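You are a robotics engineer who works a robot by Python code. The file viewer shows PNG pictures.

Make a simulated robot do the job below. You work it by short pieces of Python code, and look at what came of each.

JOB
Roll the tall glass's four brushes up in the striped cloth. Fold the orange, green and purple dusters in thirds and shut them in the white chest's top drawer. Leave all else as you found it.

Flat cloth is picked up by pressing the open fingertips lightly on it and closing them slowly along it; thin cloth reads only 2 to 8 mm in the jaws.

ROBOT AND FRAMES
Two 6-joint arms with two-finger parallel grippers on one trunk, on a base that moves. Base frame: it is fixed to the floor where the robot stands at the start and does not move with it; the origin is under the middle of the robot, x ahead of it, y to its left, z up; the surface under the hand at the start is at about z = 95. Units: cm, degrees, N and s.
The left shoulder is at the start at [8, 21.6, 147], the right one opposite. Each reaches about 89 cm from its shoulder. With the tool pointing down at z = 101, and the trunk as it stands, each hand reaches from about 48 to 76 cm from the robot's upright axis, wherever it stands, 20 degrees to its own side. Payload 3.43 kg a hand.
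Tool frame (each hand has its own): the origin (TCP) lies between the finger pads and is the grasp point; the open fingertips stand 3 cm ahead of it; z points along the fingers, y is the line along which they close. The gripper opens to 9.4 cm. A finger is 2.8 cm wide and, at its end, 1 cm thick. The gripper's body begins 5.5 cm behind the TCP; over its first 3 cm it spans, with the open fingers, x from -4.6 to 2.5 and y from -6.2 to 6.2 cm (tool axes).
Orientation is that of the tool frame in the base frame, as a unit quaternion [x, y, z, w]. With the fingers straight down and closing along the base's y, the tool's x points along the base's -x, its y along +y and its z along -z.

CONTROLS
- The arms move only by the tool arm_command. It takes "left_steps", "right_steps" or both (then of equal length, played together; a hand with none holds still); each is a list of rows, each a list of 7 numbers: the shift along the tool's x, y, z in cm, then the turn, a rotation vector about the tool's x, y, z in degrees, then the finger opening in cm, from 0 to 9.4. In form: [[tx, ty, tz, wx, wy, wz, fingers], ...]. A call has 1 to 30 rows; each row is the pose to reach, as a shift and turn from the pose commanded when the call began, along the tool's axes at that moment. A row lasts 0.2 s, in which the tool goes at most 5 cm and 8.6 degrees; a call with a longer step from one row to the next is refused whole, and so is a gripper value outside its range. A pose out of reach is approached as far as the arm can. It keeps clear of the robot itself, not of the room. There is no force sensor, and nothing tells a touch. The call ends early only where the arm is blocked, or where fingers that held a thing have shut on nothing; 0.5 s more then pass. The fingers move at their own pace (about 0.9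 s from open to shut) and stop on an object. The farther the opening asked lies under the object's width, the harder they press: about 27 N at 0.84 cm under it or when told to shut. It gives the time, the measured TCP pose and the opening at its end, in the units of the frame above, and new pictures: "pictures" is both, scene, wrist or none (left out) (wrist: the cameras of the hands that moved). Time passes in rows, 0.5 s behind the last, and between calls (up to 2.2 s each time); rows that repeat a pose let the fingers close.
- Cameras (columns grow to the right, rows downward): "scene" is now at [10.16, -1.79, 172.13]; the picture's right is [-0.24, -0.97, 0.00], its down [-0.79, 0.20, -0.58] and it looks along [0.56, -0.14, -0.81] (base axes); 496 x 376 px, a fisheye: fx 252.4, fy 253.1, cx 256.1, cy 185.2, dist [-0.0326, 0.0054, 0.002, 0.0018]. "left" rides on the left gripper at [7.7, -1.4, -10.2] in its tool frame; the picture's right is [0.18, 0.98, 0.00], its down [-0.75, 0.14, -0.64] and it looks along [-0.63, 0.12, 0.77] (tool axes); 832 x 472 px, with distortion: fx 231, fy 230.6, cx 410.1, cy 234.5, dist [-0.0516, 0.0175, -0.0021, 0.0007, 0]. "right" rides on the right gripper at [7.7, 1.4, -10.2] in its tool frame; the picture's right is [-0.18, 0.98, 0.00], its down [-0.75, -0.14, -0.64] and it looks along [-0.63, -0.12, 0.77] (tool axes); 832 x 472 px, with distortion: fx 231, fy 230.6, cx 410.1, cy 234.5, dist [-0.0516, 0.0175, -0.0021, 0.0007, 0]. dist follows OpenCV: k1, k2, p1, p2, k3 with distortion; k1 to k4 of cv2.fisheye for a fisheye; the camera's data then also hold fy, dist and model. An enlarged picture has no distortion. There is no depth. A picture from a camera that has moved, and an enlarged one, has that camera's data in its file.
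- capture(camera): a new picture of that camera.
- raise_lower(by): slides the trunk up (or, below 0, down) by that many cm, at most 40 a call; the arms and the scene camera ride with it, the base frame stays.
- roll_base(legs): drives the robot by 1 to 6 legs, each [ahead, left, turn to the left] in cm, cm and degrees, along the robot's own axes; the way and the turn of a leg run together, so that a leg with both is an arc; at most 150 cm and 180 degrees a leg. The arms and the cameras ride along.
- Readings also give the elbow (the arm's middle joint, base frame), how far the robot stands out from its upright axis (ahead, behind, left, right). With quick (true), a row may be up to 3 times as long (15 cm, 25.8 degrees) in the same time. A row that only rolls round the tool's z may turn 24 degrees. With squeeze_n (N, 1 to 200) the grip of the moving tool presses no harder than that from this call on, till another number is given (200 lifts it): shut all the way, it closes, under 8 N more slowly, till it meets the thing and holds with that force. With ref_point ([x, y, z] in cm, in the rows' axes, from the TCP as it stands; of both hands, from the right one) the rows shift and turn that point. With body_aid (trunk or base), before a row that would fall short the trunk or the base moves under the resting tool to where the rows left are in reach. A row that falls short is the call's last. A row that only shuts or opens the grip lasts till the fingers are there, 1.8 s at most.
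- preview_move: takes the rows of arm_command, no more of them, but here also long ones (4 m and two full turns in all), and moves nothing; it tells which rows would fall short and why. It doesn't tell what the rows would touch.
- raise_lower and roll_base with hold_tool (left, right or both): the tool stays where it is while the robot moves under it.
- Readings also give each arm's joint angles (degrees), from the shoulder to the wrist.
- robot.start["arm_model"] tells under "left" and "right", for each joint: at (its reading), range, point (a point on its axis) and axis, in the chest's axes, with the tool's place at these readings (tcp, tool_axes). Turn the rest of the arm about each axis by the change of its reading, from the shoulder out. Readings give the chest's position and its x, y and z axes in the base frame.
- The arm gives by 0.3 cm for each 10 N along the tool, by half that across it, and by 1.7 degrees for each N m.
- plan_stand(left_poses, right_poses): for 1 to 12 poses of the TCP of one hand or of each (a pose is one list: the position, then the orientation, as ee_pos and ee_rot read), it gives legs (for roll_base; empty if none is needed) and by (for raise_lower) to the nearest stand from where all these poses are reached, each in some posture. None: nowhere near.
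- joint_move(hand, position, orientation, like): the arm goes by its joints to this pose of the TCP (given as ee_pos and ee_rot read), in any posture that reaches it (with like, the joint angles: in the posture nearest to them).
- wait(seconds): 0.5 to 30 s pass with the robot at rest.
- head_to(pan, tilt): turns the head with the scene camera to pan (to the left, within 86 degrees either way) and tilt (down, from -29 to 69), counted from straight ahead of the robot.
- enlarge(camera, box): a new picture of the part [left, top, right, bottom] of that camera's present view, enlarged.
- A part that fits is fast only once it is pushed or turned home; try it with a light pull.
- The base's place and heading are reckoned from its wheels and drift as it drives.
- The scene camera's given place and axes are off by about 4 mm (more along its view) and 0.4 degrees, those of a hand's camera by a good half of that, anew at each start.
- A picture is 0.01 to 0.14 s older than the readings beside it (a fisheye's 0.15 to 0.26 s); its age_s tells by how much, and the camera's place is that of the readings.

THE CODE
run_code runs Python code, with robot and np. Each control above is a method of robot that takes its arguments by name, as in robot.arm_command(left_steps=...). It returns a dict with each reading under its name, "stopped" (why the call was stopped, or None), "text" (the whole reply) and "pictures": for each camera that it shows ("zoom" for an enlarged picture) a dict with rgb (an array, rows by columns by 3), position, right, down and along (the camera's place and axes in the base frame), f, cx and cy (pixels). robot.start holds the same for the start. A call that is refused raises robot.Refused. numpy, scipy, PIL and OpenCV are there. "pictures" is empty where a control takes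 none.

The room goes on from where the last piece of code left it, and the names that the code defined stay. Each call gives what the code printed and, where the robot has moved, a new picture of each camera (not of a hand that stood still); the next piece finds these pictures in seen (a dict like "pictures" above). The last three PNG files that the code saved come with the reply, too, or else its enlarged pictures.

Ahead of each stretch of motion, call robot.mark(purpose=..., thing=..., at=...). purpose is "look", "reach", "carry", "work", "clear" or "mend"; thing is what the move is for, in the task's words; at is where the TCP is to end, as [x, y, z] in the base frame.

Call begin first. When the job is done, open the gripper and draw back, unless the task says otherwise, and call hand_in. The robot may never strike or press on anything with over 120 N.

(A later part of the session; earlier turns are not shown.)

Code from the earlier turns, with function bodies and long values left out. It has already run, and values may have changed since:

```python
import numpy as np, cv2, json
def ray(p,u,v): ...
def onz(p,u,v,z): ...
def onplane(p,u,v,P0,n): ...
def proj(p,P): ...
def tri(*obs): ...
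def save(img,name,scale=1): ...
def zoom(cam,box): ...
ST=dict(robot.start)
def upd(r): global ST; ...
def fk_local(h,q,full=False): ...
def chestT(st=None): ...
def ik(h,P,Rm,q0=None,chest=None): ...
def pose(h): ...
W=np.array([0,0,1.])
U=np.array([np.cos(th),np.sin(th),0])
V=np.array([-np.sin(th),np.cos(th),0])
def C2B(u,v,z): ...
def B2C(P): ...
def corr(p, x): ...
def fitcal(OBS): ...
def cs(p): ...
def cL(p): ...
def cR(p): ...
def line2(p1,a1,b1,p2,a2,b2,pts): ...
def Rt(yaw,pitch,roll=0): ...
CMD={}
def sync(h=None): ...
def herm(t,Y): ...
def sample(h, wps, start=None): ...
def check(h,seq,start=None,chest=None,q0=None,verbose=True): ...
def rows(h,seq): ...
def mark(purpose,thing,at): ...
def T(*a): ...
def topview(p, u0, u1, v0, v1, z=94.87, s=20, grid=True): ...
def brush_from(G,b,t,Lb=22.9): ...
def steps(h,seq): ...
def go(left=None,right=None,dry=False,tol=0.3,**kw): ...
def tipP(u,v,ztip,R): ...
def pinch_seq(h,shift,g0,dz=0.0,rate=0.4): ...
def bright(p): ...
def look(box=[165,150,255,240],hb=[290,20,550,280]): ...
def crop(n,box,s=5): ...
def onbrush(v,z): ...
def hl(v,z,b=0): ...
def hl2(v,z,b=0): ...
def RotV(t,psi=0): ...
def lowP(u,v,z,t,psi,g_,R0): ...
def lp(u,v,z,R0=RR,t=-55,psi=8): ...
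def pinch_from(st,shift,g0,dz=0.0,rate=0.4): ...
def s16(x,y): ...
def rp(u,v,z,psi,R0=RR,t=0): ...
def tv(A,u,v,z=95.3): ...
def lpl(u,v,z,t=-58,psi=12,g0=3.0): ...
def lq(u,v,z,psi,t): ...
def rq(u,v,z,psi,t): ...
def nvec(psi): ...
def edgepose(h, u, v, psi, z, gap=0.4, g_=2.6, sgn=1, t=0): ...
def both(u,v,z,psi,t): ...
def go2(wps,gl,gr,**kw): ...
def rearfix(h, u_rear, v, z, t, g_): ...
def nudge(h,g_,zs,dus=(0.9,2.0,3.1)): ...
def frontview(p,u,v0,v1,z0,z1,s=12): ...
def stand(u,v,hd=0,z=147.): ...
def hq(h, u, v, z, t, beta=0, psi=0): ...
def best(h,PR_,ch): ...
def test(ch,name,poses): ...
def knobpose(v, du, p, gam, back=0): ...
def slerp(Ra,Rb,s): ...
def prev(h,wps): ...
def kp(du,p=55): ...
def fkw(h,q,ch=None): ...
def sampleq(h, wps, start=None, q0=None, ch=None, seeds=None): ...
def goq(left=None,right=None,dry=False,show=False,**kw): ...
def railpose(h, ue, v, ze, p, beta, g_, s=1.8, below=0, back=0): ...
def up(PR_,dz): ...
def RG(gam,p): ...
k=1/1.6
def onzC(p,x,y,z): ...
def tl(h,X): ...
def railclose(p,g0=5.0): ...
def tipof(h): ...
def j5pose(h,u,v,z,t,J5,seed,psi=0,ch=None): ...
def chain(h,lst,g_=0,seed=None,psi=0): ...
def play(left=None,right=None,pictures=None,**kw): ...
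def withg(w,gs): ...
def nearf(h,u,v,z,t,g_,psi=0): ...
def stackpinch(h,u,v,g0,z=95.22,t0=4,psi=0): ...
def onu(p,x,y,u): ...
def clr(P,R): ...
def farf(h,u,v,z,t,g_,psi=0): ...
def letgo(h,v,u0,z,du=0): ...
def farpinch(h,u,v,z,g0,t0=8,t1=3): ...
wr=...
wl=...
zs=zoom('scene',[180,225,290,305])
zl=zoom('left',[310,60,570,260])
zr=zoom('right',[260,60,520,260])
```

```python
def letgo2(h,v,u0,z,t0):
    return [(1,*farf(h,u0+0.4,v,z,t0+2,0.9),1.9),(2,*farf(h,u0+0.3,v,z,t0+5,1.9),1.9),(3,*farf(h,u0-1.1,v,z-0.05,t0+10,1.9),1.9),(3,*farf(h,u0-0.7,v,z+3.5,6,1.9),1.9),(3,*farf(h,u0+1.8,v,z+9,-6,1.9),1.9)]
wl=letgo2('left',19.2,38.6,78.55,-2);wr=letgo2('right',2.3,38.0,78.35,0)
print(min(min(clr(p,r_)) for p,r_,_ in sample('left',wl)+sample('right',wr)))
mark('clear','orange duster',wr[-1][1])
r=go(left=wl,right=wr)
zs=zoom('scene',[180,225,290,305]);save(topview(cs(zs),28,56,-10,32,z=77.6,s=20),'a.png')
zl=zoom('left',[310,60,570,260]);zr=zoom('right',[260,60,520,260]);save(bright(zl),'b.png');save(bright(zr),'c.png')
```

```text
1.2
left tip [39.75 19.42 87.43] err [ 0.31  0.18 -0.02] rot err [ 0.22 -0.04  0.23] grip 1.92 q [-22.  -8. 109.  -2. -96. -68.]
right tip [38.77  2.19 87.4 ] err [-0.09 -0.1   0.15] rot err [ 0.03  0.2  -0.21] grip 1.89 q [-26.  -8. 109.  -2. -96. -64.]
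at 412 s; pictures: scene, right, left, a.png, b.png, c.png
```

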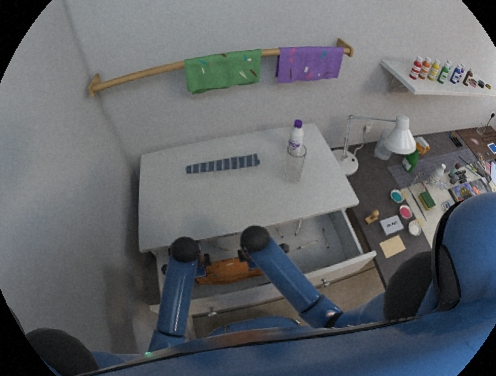

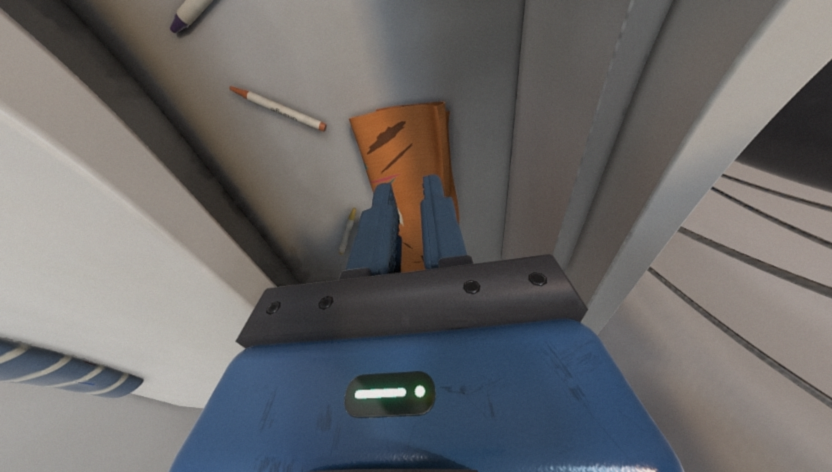

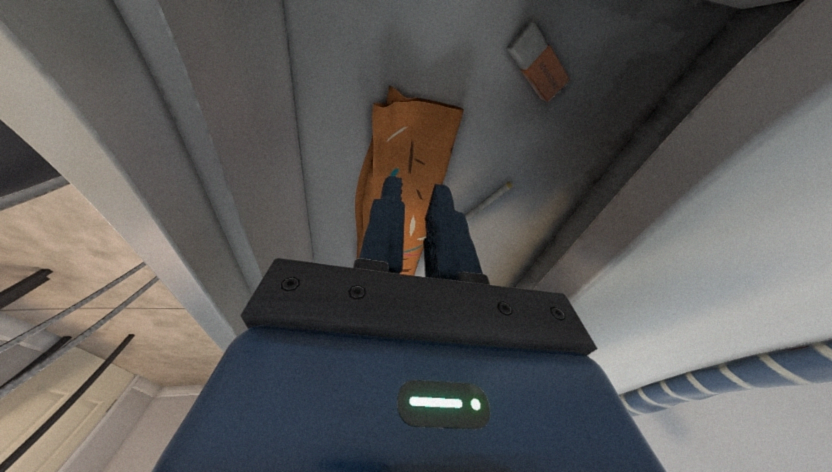

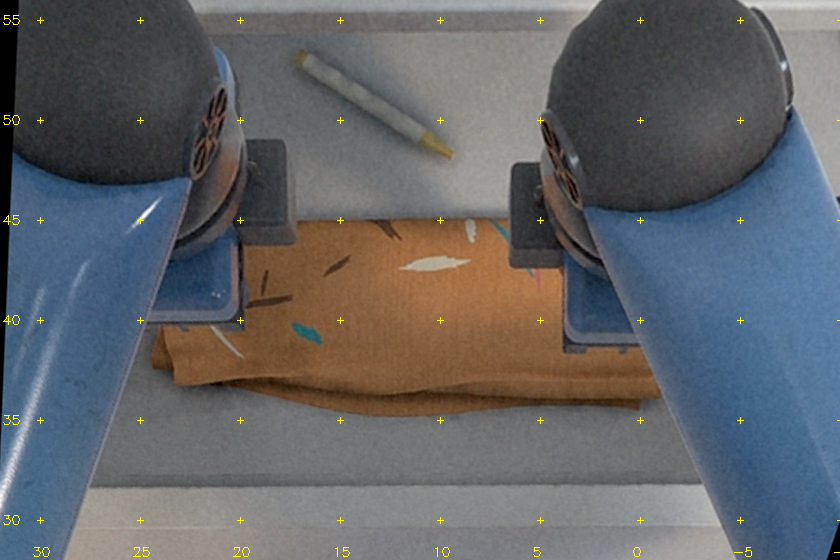

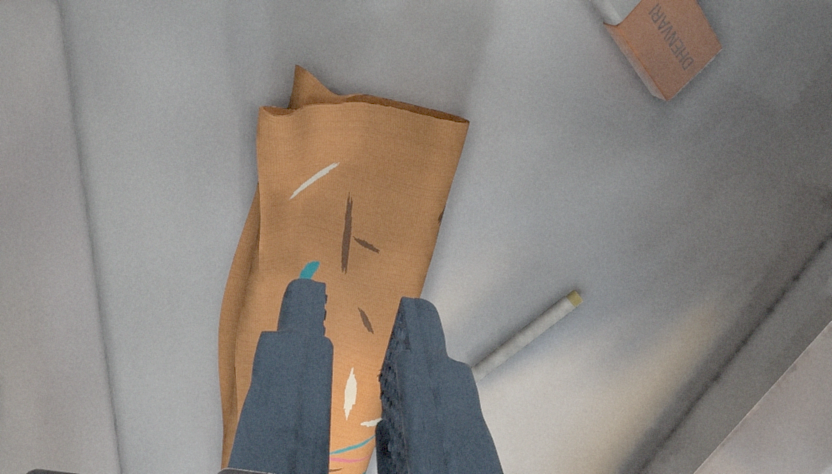

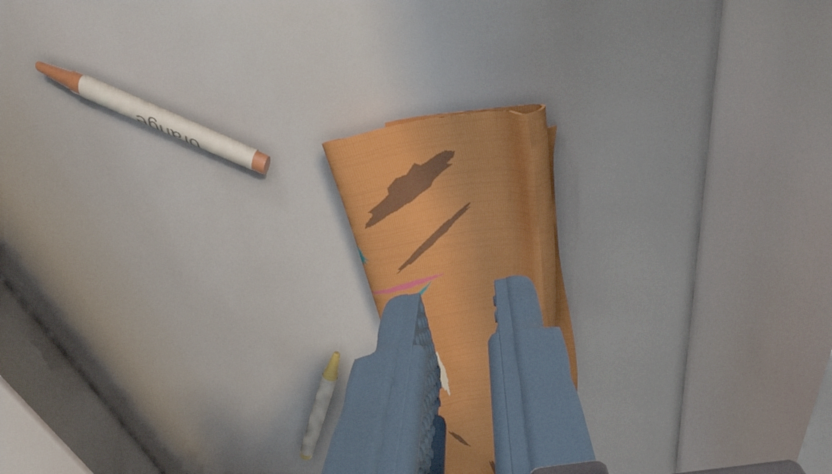

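```python
def railq(h,ue,v,ze,p,J5,g_,s=2.0,below=0,back=0,seed=None,ch=None):
    # as railpose, with the lean that results from the forearm roll J5
    be=0;q=np.array(seed if seed is not None else [-10,35,0,55,0,35,-90],float)
    for _ in range(3):
        P,R=railpose(h,ue,v,ze,p,be,g_,s,below,back);t_=B2C(P+3*R[:,2])
        P,R,q=j5pose(h,*t_,-90-p,J5,q,ch=ch);be=np.degrees(np.arcsin(R[:,2]@V))
    return P,R,q,be
oL=railq('left',82.7,10.0,126.5,33,0,5,below=1,back=6);oR=railq('right',82.7,-8.0,126.5,33,0,5,below=1,back=6)
print(oL[2].round(),oL[3],oR[2].round(),oR[3])
print(railq('left',82.7,10.0,126.5,33,0,5)[2:],railq('right',82.7,-8.0,126.5,33,0,5)[2:])
wl=chain('left',[(3,40.5,19,97,-14,-3),(4,50,16.5,107,-42,0)],g_=3)+[(11,oL[0],oL[1],5.0,oL[2])]
wr=chain('right',[(3,40.0,1.8,97,-14,-3),(4,50,-0.5,107,-42,0)],g_=3)+[(11,oR[0],oR[1],5.0,oR[2])]
S=goq(left=wl,right=wr,dry=True)
print([B2C(p+r_@[11.5,0,-13]).round().tolist() for p,r_,_ in S['right']])
print([min(clr(p,r_)) for p,r_,_ in S['right']])
print(robot.preview_move(left_steps=rows('left',S['left'][:30]),right_steps=rows('right',S['right'][:30]))['text'])
```

```text
[-16.  28.   0.  67.   0.  27. -99.] -13.914885333846954 [ -3.  23.   0.  74.   0.  26. -92.] 2.37190303820517
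(array([-16.47,  38.05,   0.  ,  56.76,   0.  ,  27.1 , -98.93]), np.float64(-13.981171720177683)) (array([ -2.96,  32.2 ,   0.  ,  66.31,   0.  ,  24.46, -91.58]), np.float64(2.4414001907513883))
left (40.5, 19, 97, -14) beta -3 [ -24.   -8.  126.   -3. -104.  -68.]
left (50, 16.5, 107, -42) beta -14 [-20.  -7. 133.   0. -83. -75.]
right (40.0, 1.8, 97, -14) beta 3 [ -26.   -9.  126.   -3. -104.  -66.]
right (50, -0.5, 107, -42) beta 10 [-15.  -8. 134.   0. -84. -79.]
left rows 22 qmin [ -24.   -9.    0.   67.   -3. -104.  -99.] qmax [-16.  28.   0. 133.   0.  27. -67.]
right rows 22 qmin [ -26.   -9.    0.   74.   -3. -104.  -92.] qmax [ -3.  23.   0. 135.   0.  26. -64.]
[[37.0, -10.0, 104.0], [37.0, -10.0, 107.0], [37.0, -10.0, 110.0], [36.0, -11.0, 112.0], [37.0, -12.0, 114.0], [38.0, -13.0, 115.0], [39.0, -14.0, 116.0], [40.0, -14.0, 117.0], [41.0, -15.0, 117.0], [42.0, -16.0, 118.0], [44.0, -16.0, 118.0], [46.0, -17.0, 118.0], [47.0, -17.0, 118.0], [50.0, -18.0, 118.0], [52.0, -18.0, 118.0], [55.0, -19.0, 117.0], [57.0, -19.0, 117.0], [60.0, -20.0, 117.0], [62.0, -20.0, 117.0], [64.0, -20.0, 117.0], [65.0, -20.0, 117.0], [65.0, -20.0, 117.0]]
[np.float64(4.0), np.float64(6.6), np.float64(10.1), np.float64(12.3), np.float64(13.9), np.float64(15.6), np.float64(16.3), np.float64(15.6), np.float64(15.3), np.float64(15.1), np.float64(15.2), np.float64(15.6), np.float64(16.1), np.float64(16.6), np.float64(17.0), np.float64(16.3), np.float64(14.9), np.float64(13.9), np.float64(13.1), np.float64(12.6), np.float64(12.3), np.float64(12.2)]
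every row is in reach
at 412 s; pictures: scene
```

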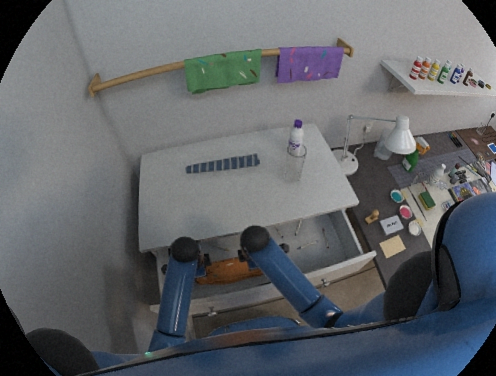

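```python
mark('reach','green duster',oR[0])
r=play(**S)
zs=zoom('scene',[178,42,272,108]);zl=zoom('left',[320,90,500,230]);zr=zoom('right',[330,90,510,230])
save(bright(zs),'a.png',1.6);save(bright(zl),'b.png');save(bright(zr),'c.png')
```

```text
left tip [ 78.4   11.34 125.57] err [0.27 0.27 0.03] rot err [ 0.32 -0.42  0.39] grip 4.85 q [-16.  28.  66.  -0.  28. -99.]
right tip [ 78.01  -8.37 125.41] err [ 0.01 -0.1  -0.  ] rot err [0.18 0.18 0.02] grip 5.0 q [ -3.  22.  74.   0.  26. -91.]
at 417 s; pictures: scene, right, left, a.png, b.png, c.png
```

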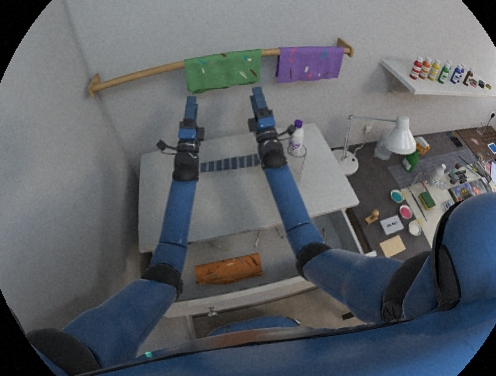

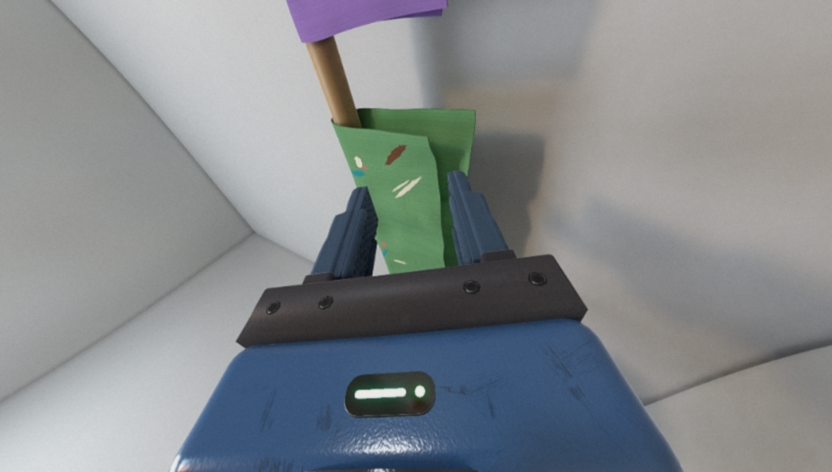

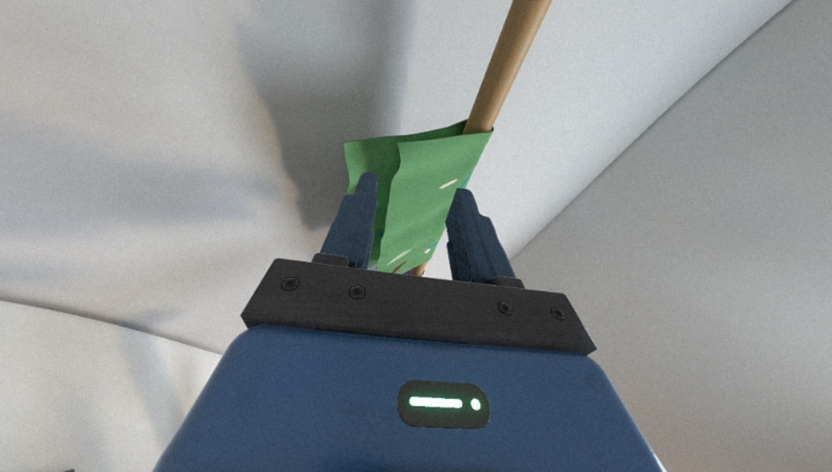

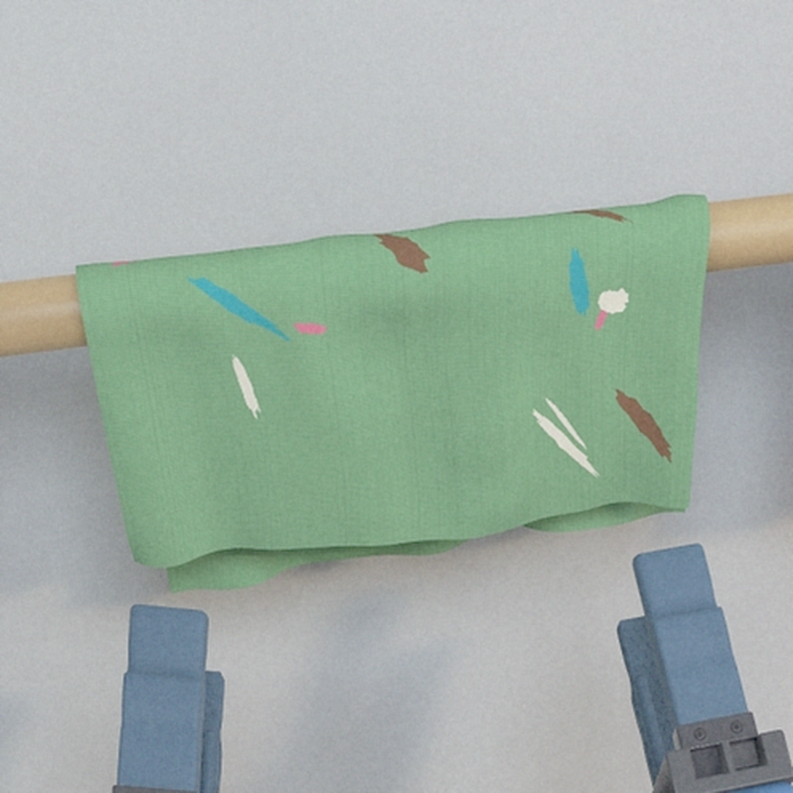

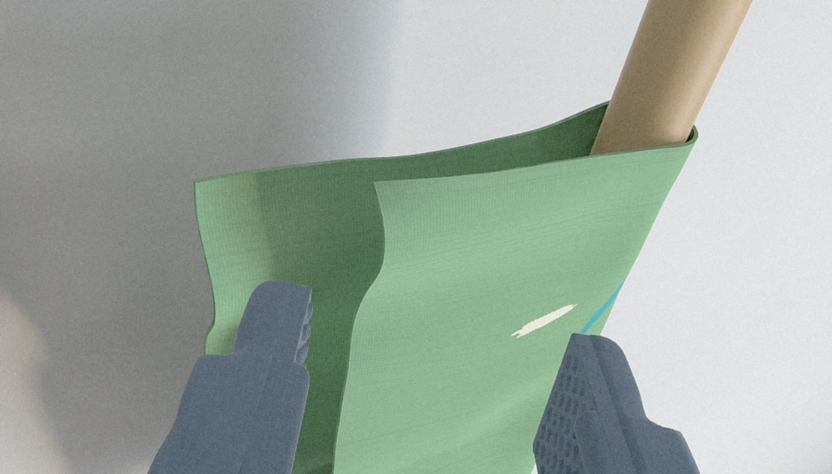

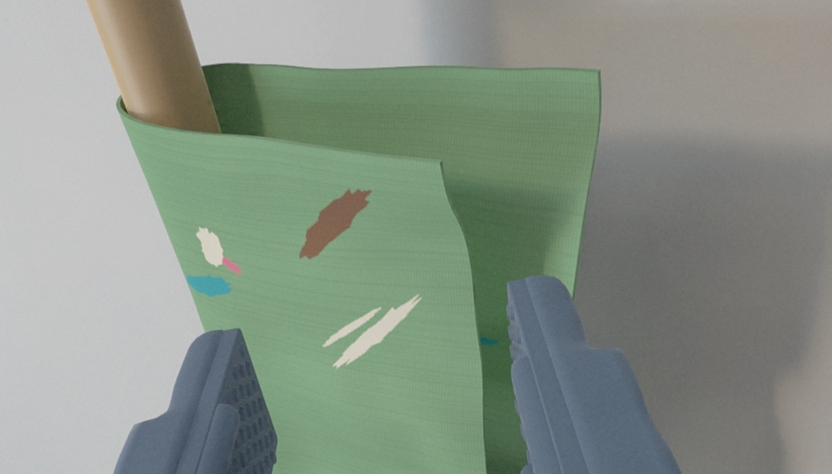

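```python
print('right corner',T((cs(zs),688*k,511*k),(cR(zr),440,161)))
print('left corner',T((cs(zs),135*k,558*k),(cL(zl),374,182)))
print('rear left corner',T((cs(zs),170*k,590*k),(cL(zl),195,182)))
def edge3d(pa,ptsa,pb,ptsb):
    # points on a curve seen in pa, matched against the polyline in pb
    pts=np.array(ptsb,float);dense=np.concatenate([np.linspace(pts[i],pts[i+1],40) for i in range(len(pts)-1)])
    out=[]
    for x,y in ptsa:
        o,d=ray(pa,x,y);best=None
        ss=np.linspace(8,35,1500);Xs=o+ss[:,None]*d;px=proj(pb,Xs)
        D=np.linalg.norm(px[:,None]-dense[None],axis=2).min(1);i=D.argmin()
        out.append((B2C(Xs[i]).round(2).tolist(),round(D[i],1)))
    return out
se=[(x*k,y*k) for x,y in ((135,558),(150,567),(170,567),(195,556),(235,547),(280,549),(340,545),(400,540),(470,539),(520,528),(560,514),(600,505),(635,502),(660,507),(688,511))]
for o in edge3d(cL(zl),[(384,225),(380,268),(362,300),(349,340),(342,400)],cs(zs),se):print('L',o)
for o in edge3d(cR(zr),[(447,200),(466,237),(475,300),(482,380)],cs(zs),se):print('R',o)
```

```text
right corner (array([ 82.43, -10.56, 126.23]), [0.0, 0.0])
left corner (array([ 82.85,  12.6 , 126.96]), [0.34, 0.34])
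rear left corner (array([ 85.24,  11.66, 123.81]), [0.36, 0.36])
L ([82.34, 11.49, 126.92], np.float64(0.1))
L ([82.55, 10.07, 127.15], np.float64(0.1))
L ([82.95, 8.78, 127.03], np.float64(0.2))
L ([82.93, 7.48, 126.79], np.float64(0.3))
L ([82.73, 5.32, 126.69], np.float64(0.2))
R ([82.71, -9.56, 126.37], np.float64(0.1))
R ([83.42, -8.31, 126.4], np.float64(0.2))
R ([83.49, -6.53, 126.4], np.float64(0.2))
R ([83.15, -4.23, 126.27], np.float64(0.2))
at 417 s; pictures: none, as the robot has not moved
```

```python
GL=dict(ue=82.35,v=9.7,ze=126.8,p=33,beta=-14,s=2.0);GR=dict(ue=83.25,v=-7.8,ze=126.35,p=33,beta=4,s=2.0)
def railin(h,G):
    P,R=railpose(h,g_=5.0,below=0.2,**G)
    return [(4,*railpose(h,g_=5.0,below=1.1,back=0.2,**G),5.0),(2,P,R,5.0),(1,P+0.45*W-0.25*U,R,5.0),(3,P+1.5*W-2.0*U,R,5.0)]
wl=railin('left',GL);wr=railin('right',GR)
mark('reach','green duster',wr[-1][1])
r=go(left=wl,right=wr)
zs=zoom('scene',[178,42,272,108]);zl=zoom('left',[330,120,510,260]);zr=zoom('right',[320,120,500,260])
save(bright(zs),'a.png',1.6);save(bright(zl),'b.png');save(bright(zr),'c.png')
```

```text
left tip [ 80.84   9.47 131.29] err [0.19 0.26 0.01] rot err [0.24 0.03 0.24] grip 4.85 q [-17.  34.  68.  -2.  20. -98.]
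right tip [ 81.56  -7.78 130.82] err [-0.02 -0.12 -0.01] rot err [ 0.01  0.13 -0.02] grip 5.0 q [ -2.  30.  73. -10.  20. -82.]
at 420 s; pictures: scene, right, left, a.png, b.png, c.png
```

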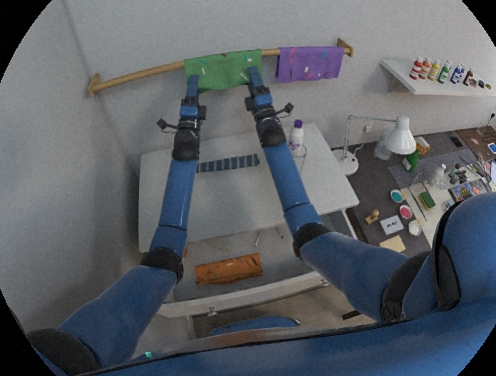

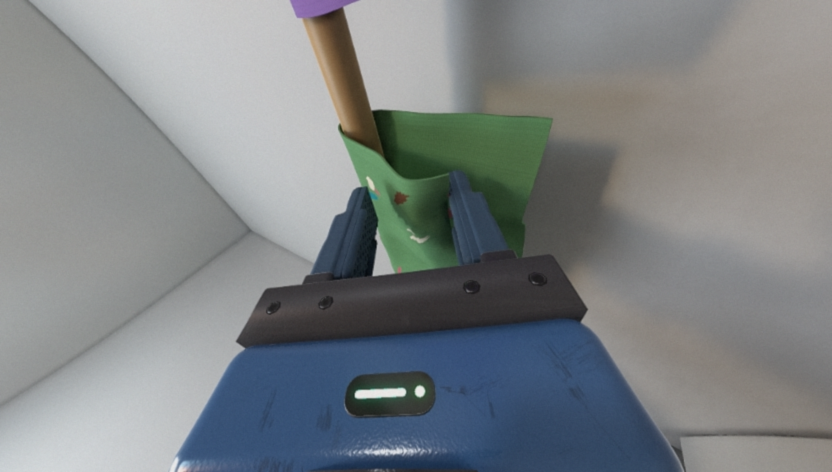

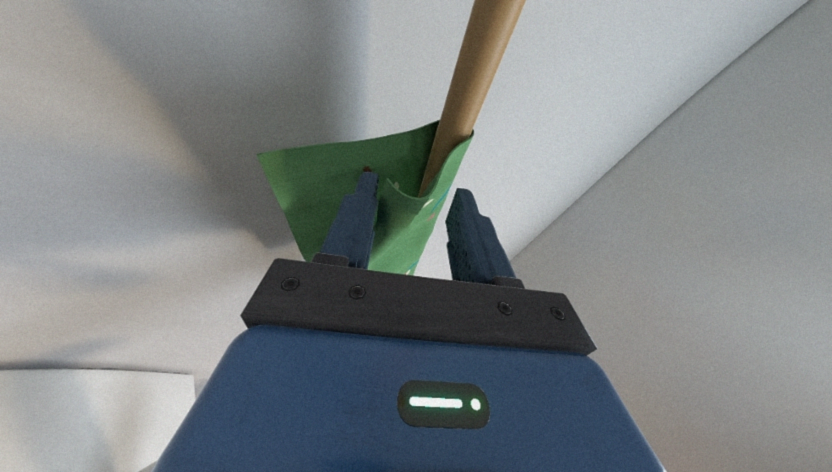

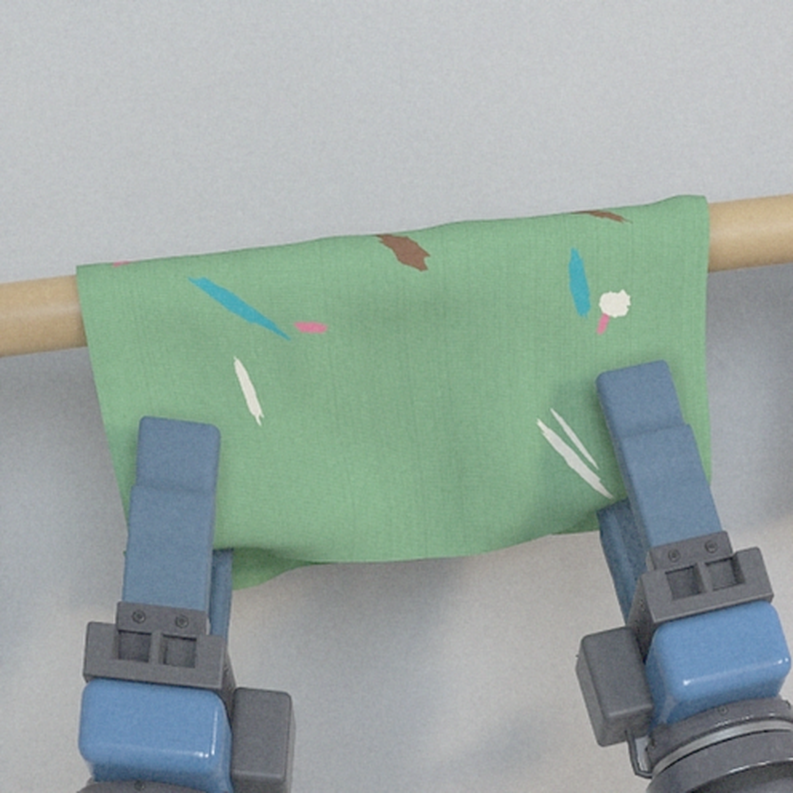

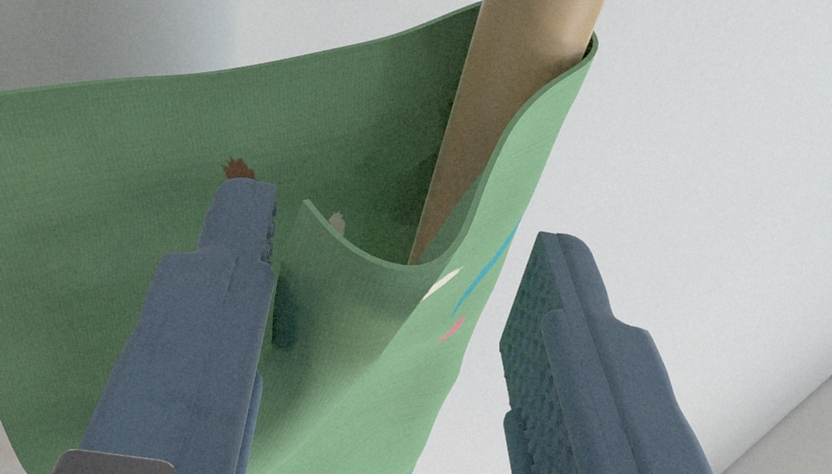

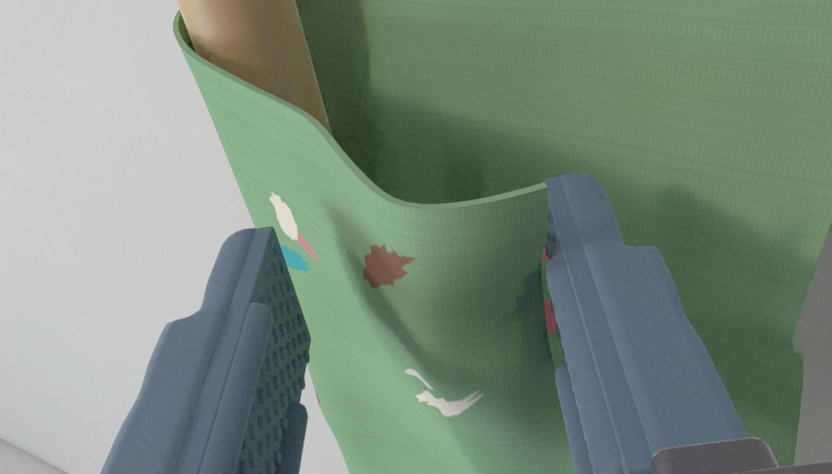

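```python
wl=[(4,CMD['left'][0]-2.8*U,CMD['left'][1],5.0)];wr=[(4,CMD['right'][0]-3.3*U,CMD['right'][1],5.0)]
mark('reach','green duster',wr[-1][1])
r=go(left=wl,right=wr)
zs=zoom('scene',[178,42,272,108]);zl=zoom('left',[330,120,510,260]);zr=zoom('right',[320,120,500,260])
save(bright(zs),'a.png',1.6);save(bright(zl),'b.png');save(bright(zr),'c.png')
```

```text
left tip [ 78.14   9.43 131.25] err [ 0.28  0.21 -0.03] rot err [0.24 0.03 0.24] grip 4.85 q [ -18.   29.   76.    0.   17. -100.]
right tip [ 78.31  -7.75 130.77] err [ 0.03 -0.09 -0.06] rot err [ 0.01  0.13 -0.02] grip 5.0 q [ -2.  24.  82. -11.  17. -81.]
at 421 s; pictures: scene, right, left, a.png, b.png, c.png
```

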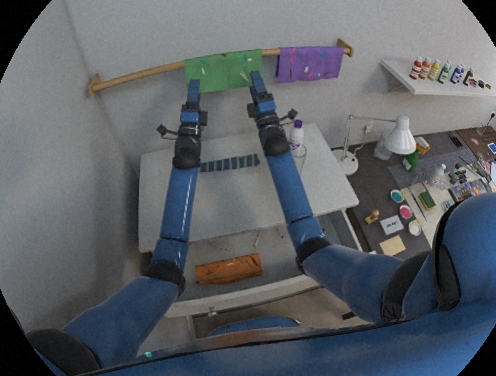

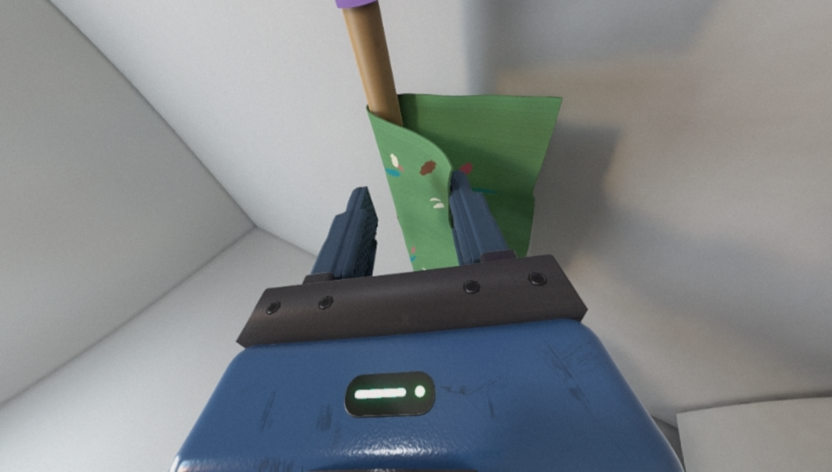

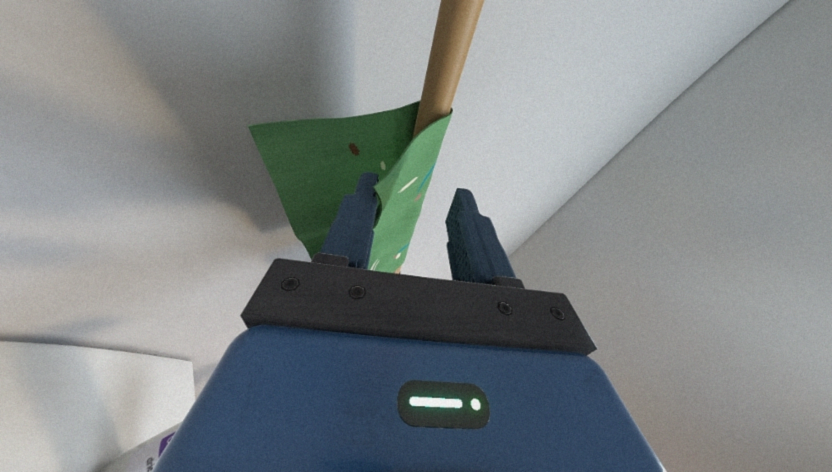

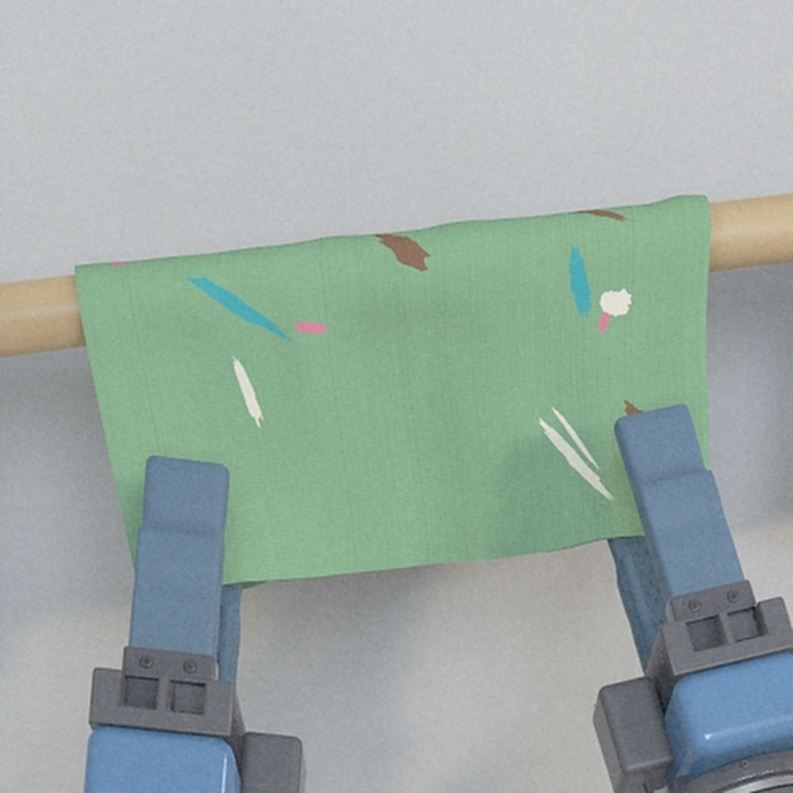

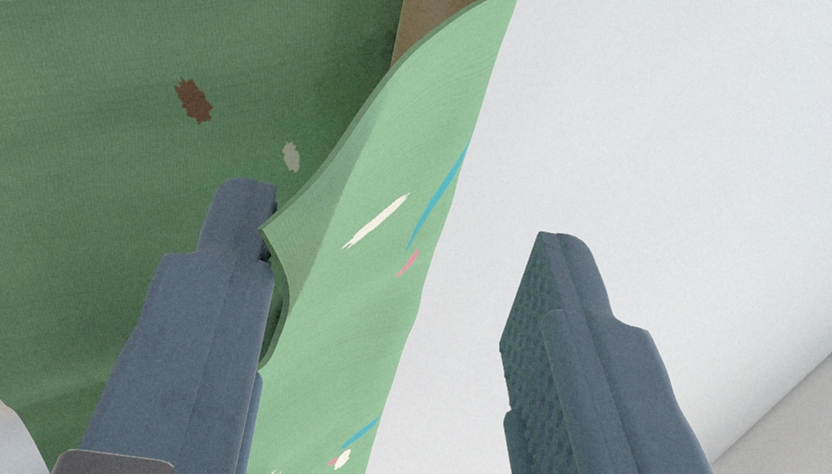

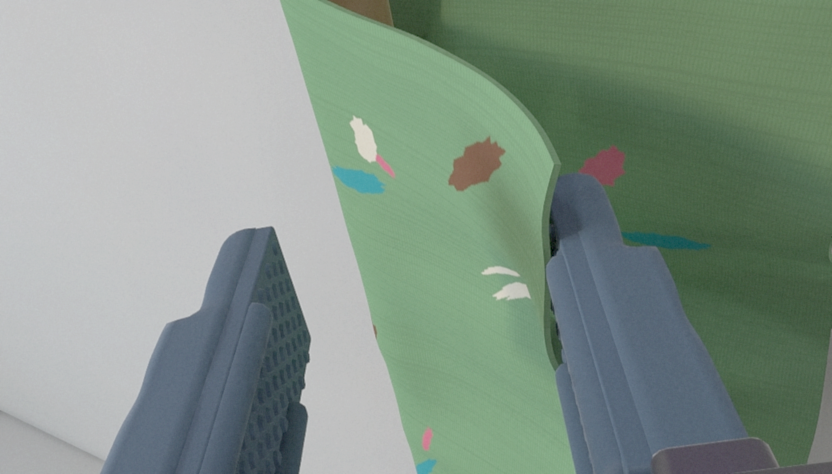

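```python
s=robot.capture(camera='scene')['pictures']['scene'];save(bright(s),'a.png',2)
l=robot.capture(camera='left')['pictures']['left'];save(bright(l),'b.png')
r_=robot.capture(camera='right')['pictures']['right'];save(bright(r_),'c.png')
print(tipof('left'),tipof('right'))
```

```text
[ 77.87   9.2  131.29] [ 78.27  -7.66 130.84]
at 421 s; pictures: a.png, b.png, c.png
```

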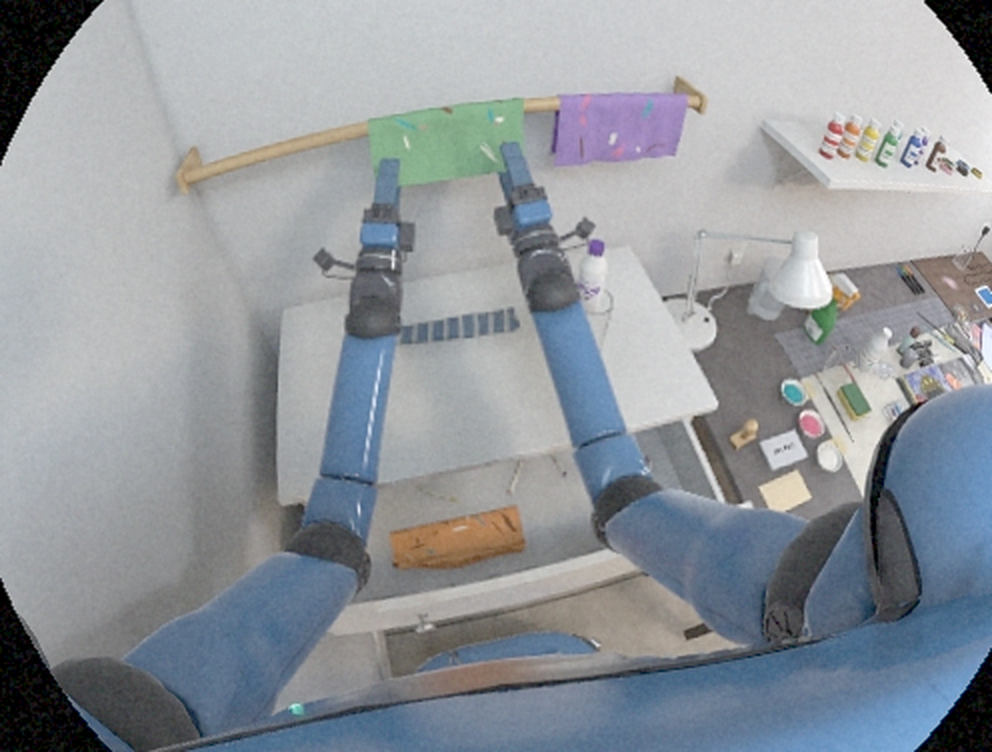

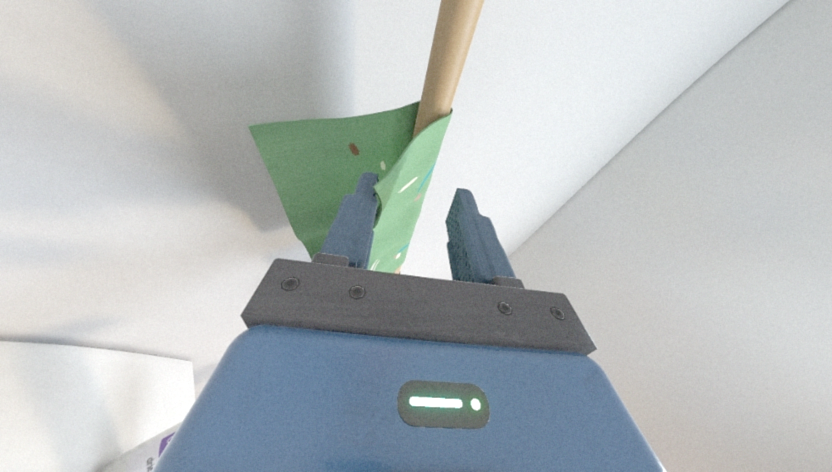

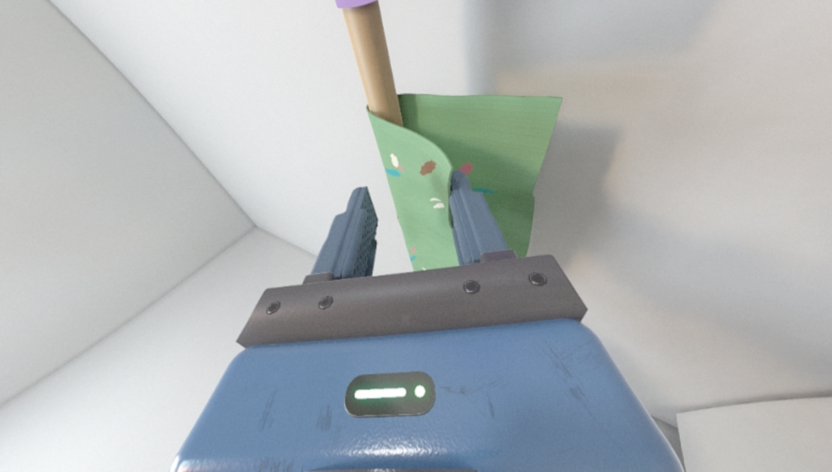

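```python
b=zoom('left',[300,90,500,290]);c_=zoom('right',[330,90,530,290]);save(bright(b),'b.png');save(bright(c_),'c.png')
print(ST['left_joint angles'],ST['right_joint angles'])
```

```text
[-17.7, 28.9, 0.0, 75.6, 0.3, 17.1, -100.3] [-2.2, 23.9, 0.0, 82.1, -10.9, 17.1, -80.7]
at 421 s; pictures: b.png, c.png
```

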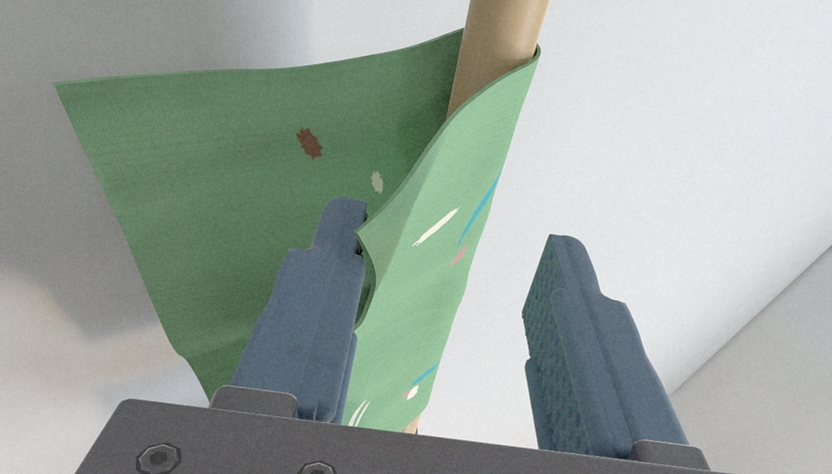

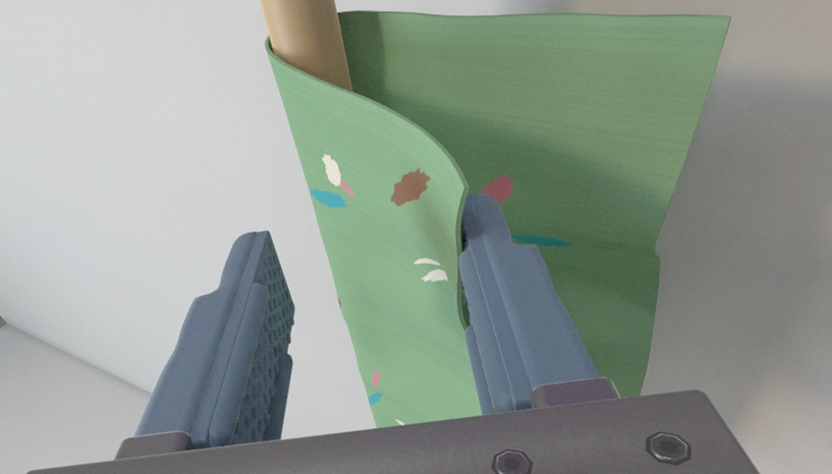

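```python
p=33
n_=-np.sin(np.radians(p))*U+np.cos(np.radians(p))*W
seq={}
gs=[4.4,3.7,3.0,2.3,1.6,0.8,0,0,0]
for h in ('left','right'):
    P,R,_=CMD[h];out=[]
    for i,g_ in enumerate(gs):
        gl_=max(gs[i-1] if i else 4.9,0.3)
        f_=(5.0-gl_)/4.7
        out.append((P-n_*(5.0-gl_)/2+0.8*W*min(1,(i+1)/4),R,g_))
    seq[h]=out
mark('reach','green duster',seq['left'][-1][0])
r=play(**seq)
b=zoom('left',[300,90,500,290]);c_=zoom('right',[330,90,530,290]);save(bright(b),'b.png');save(bright(c_),'c.png')
```

```text
left tip [ 79.34   9.44 130.13] err [0.21 0.21 0.01] rot err [ 0.28 -0.21  0.38] grip 0.55 q [-17.  31.  70.  -1.  21. -99.]
right tip [ 79.61  -7.81 129.63] err [ 0.05 -0.16 -0.03] rot err [ 0.01  0.13 -0.02] grip 0.18 q [ -2.  26.  77. -10.  20. -82.]
at 423 s; pictures: scene, right, left, b.png, c.png
```

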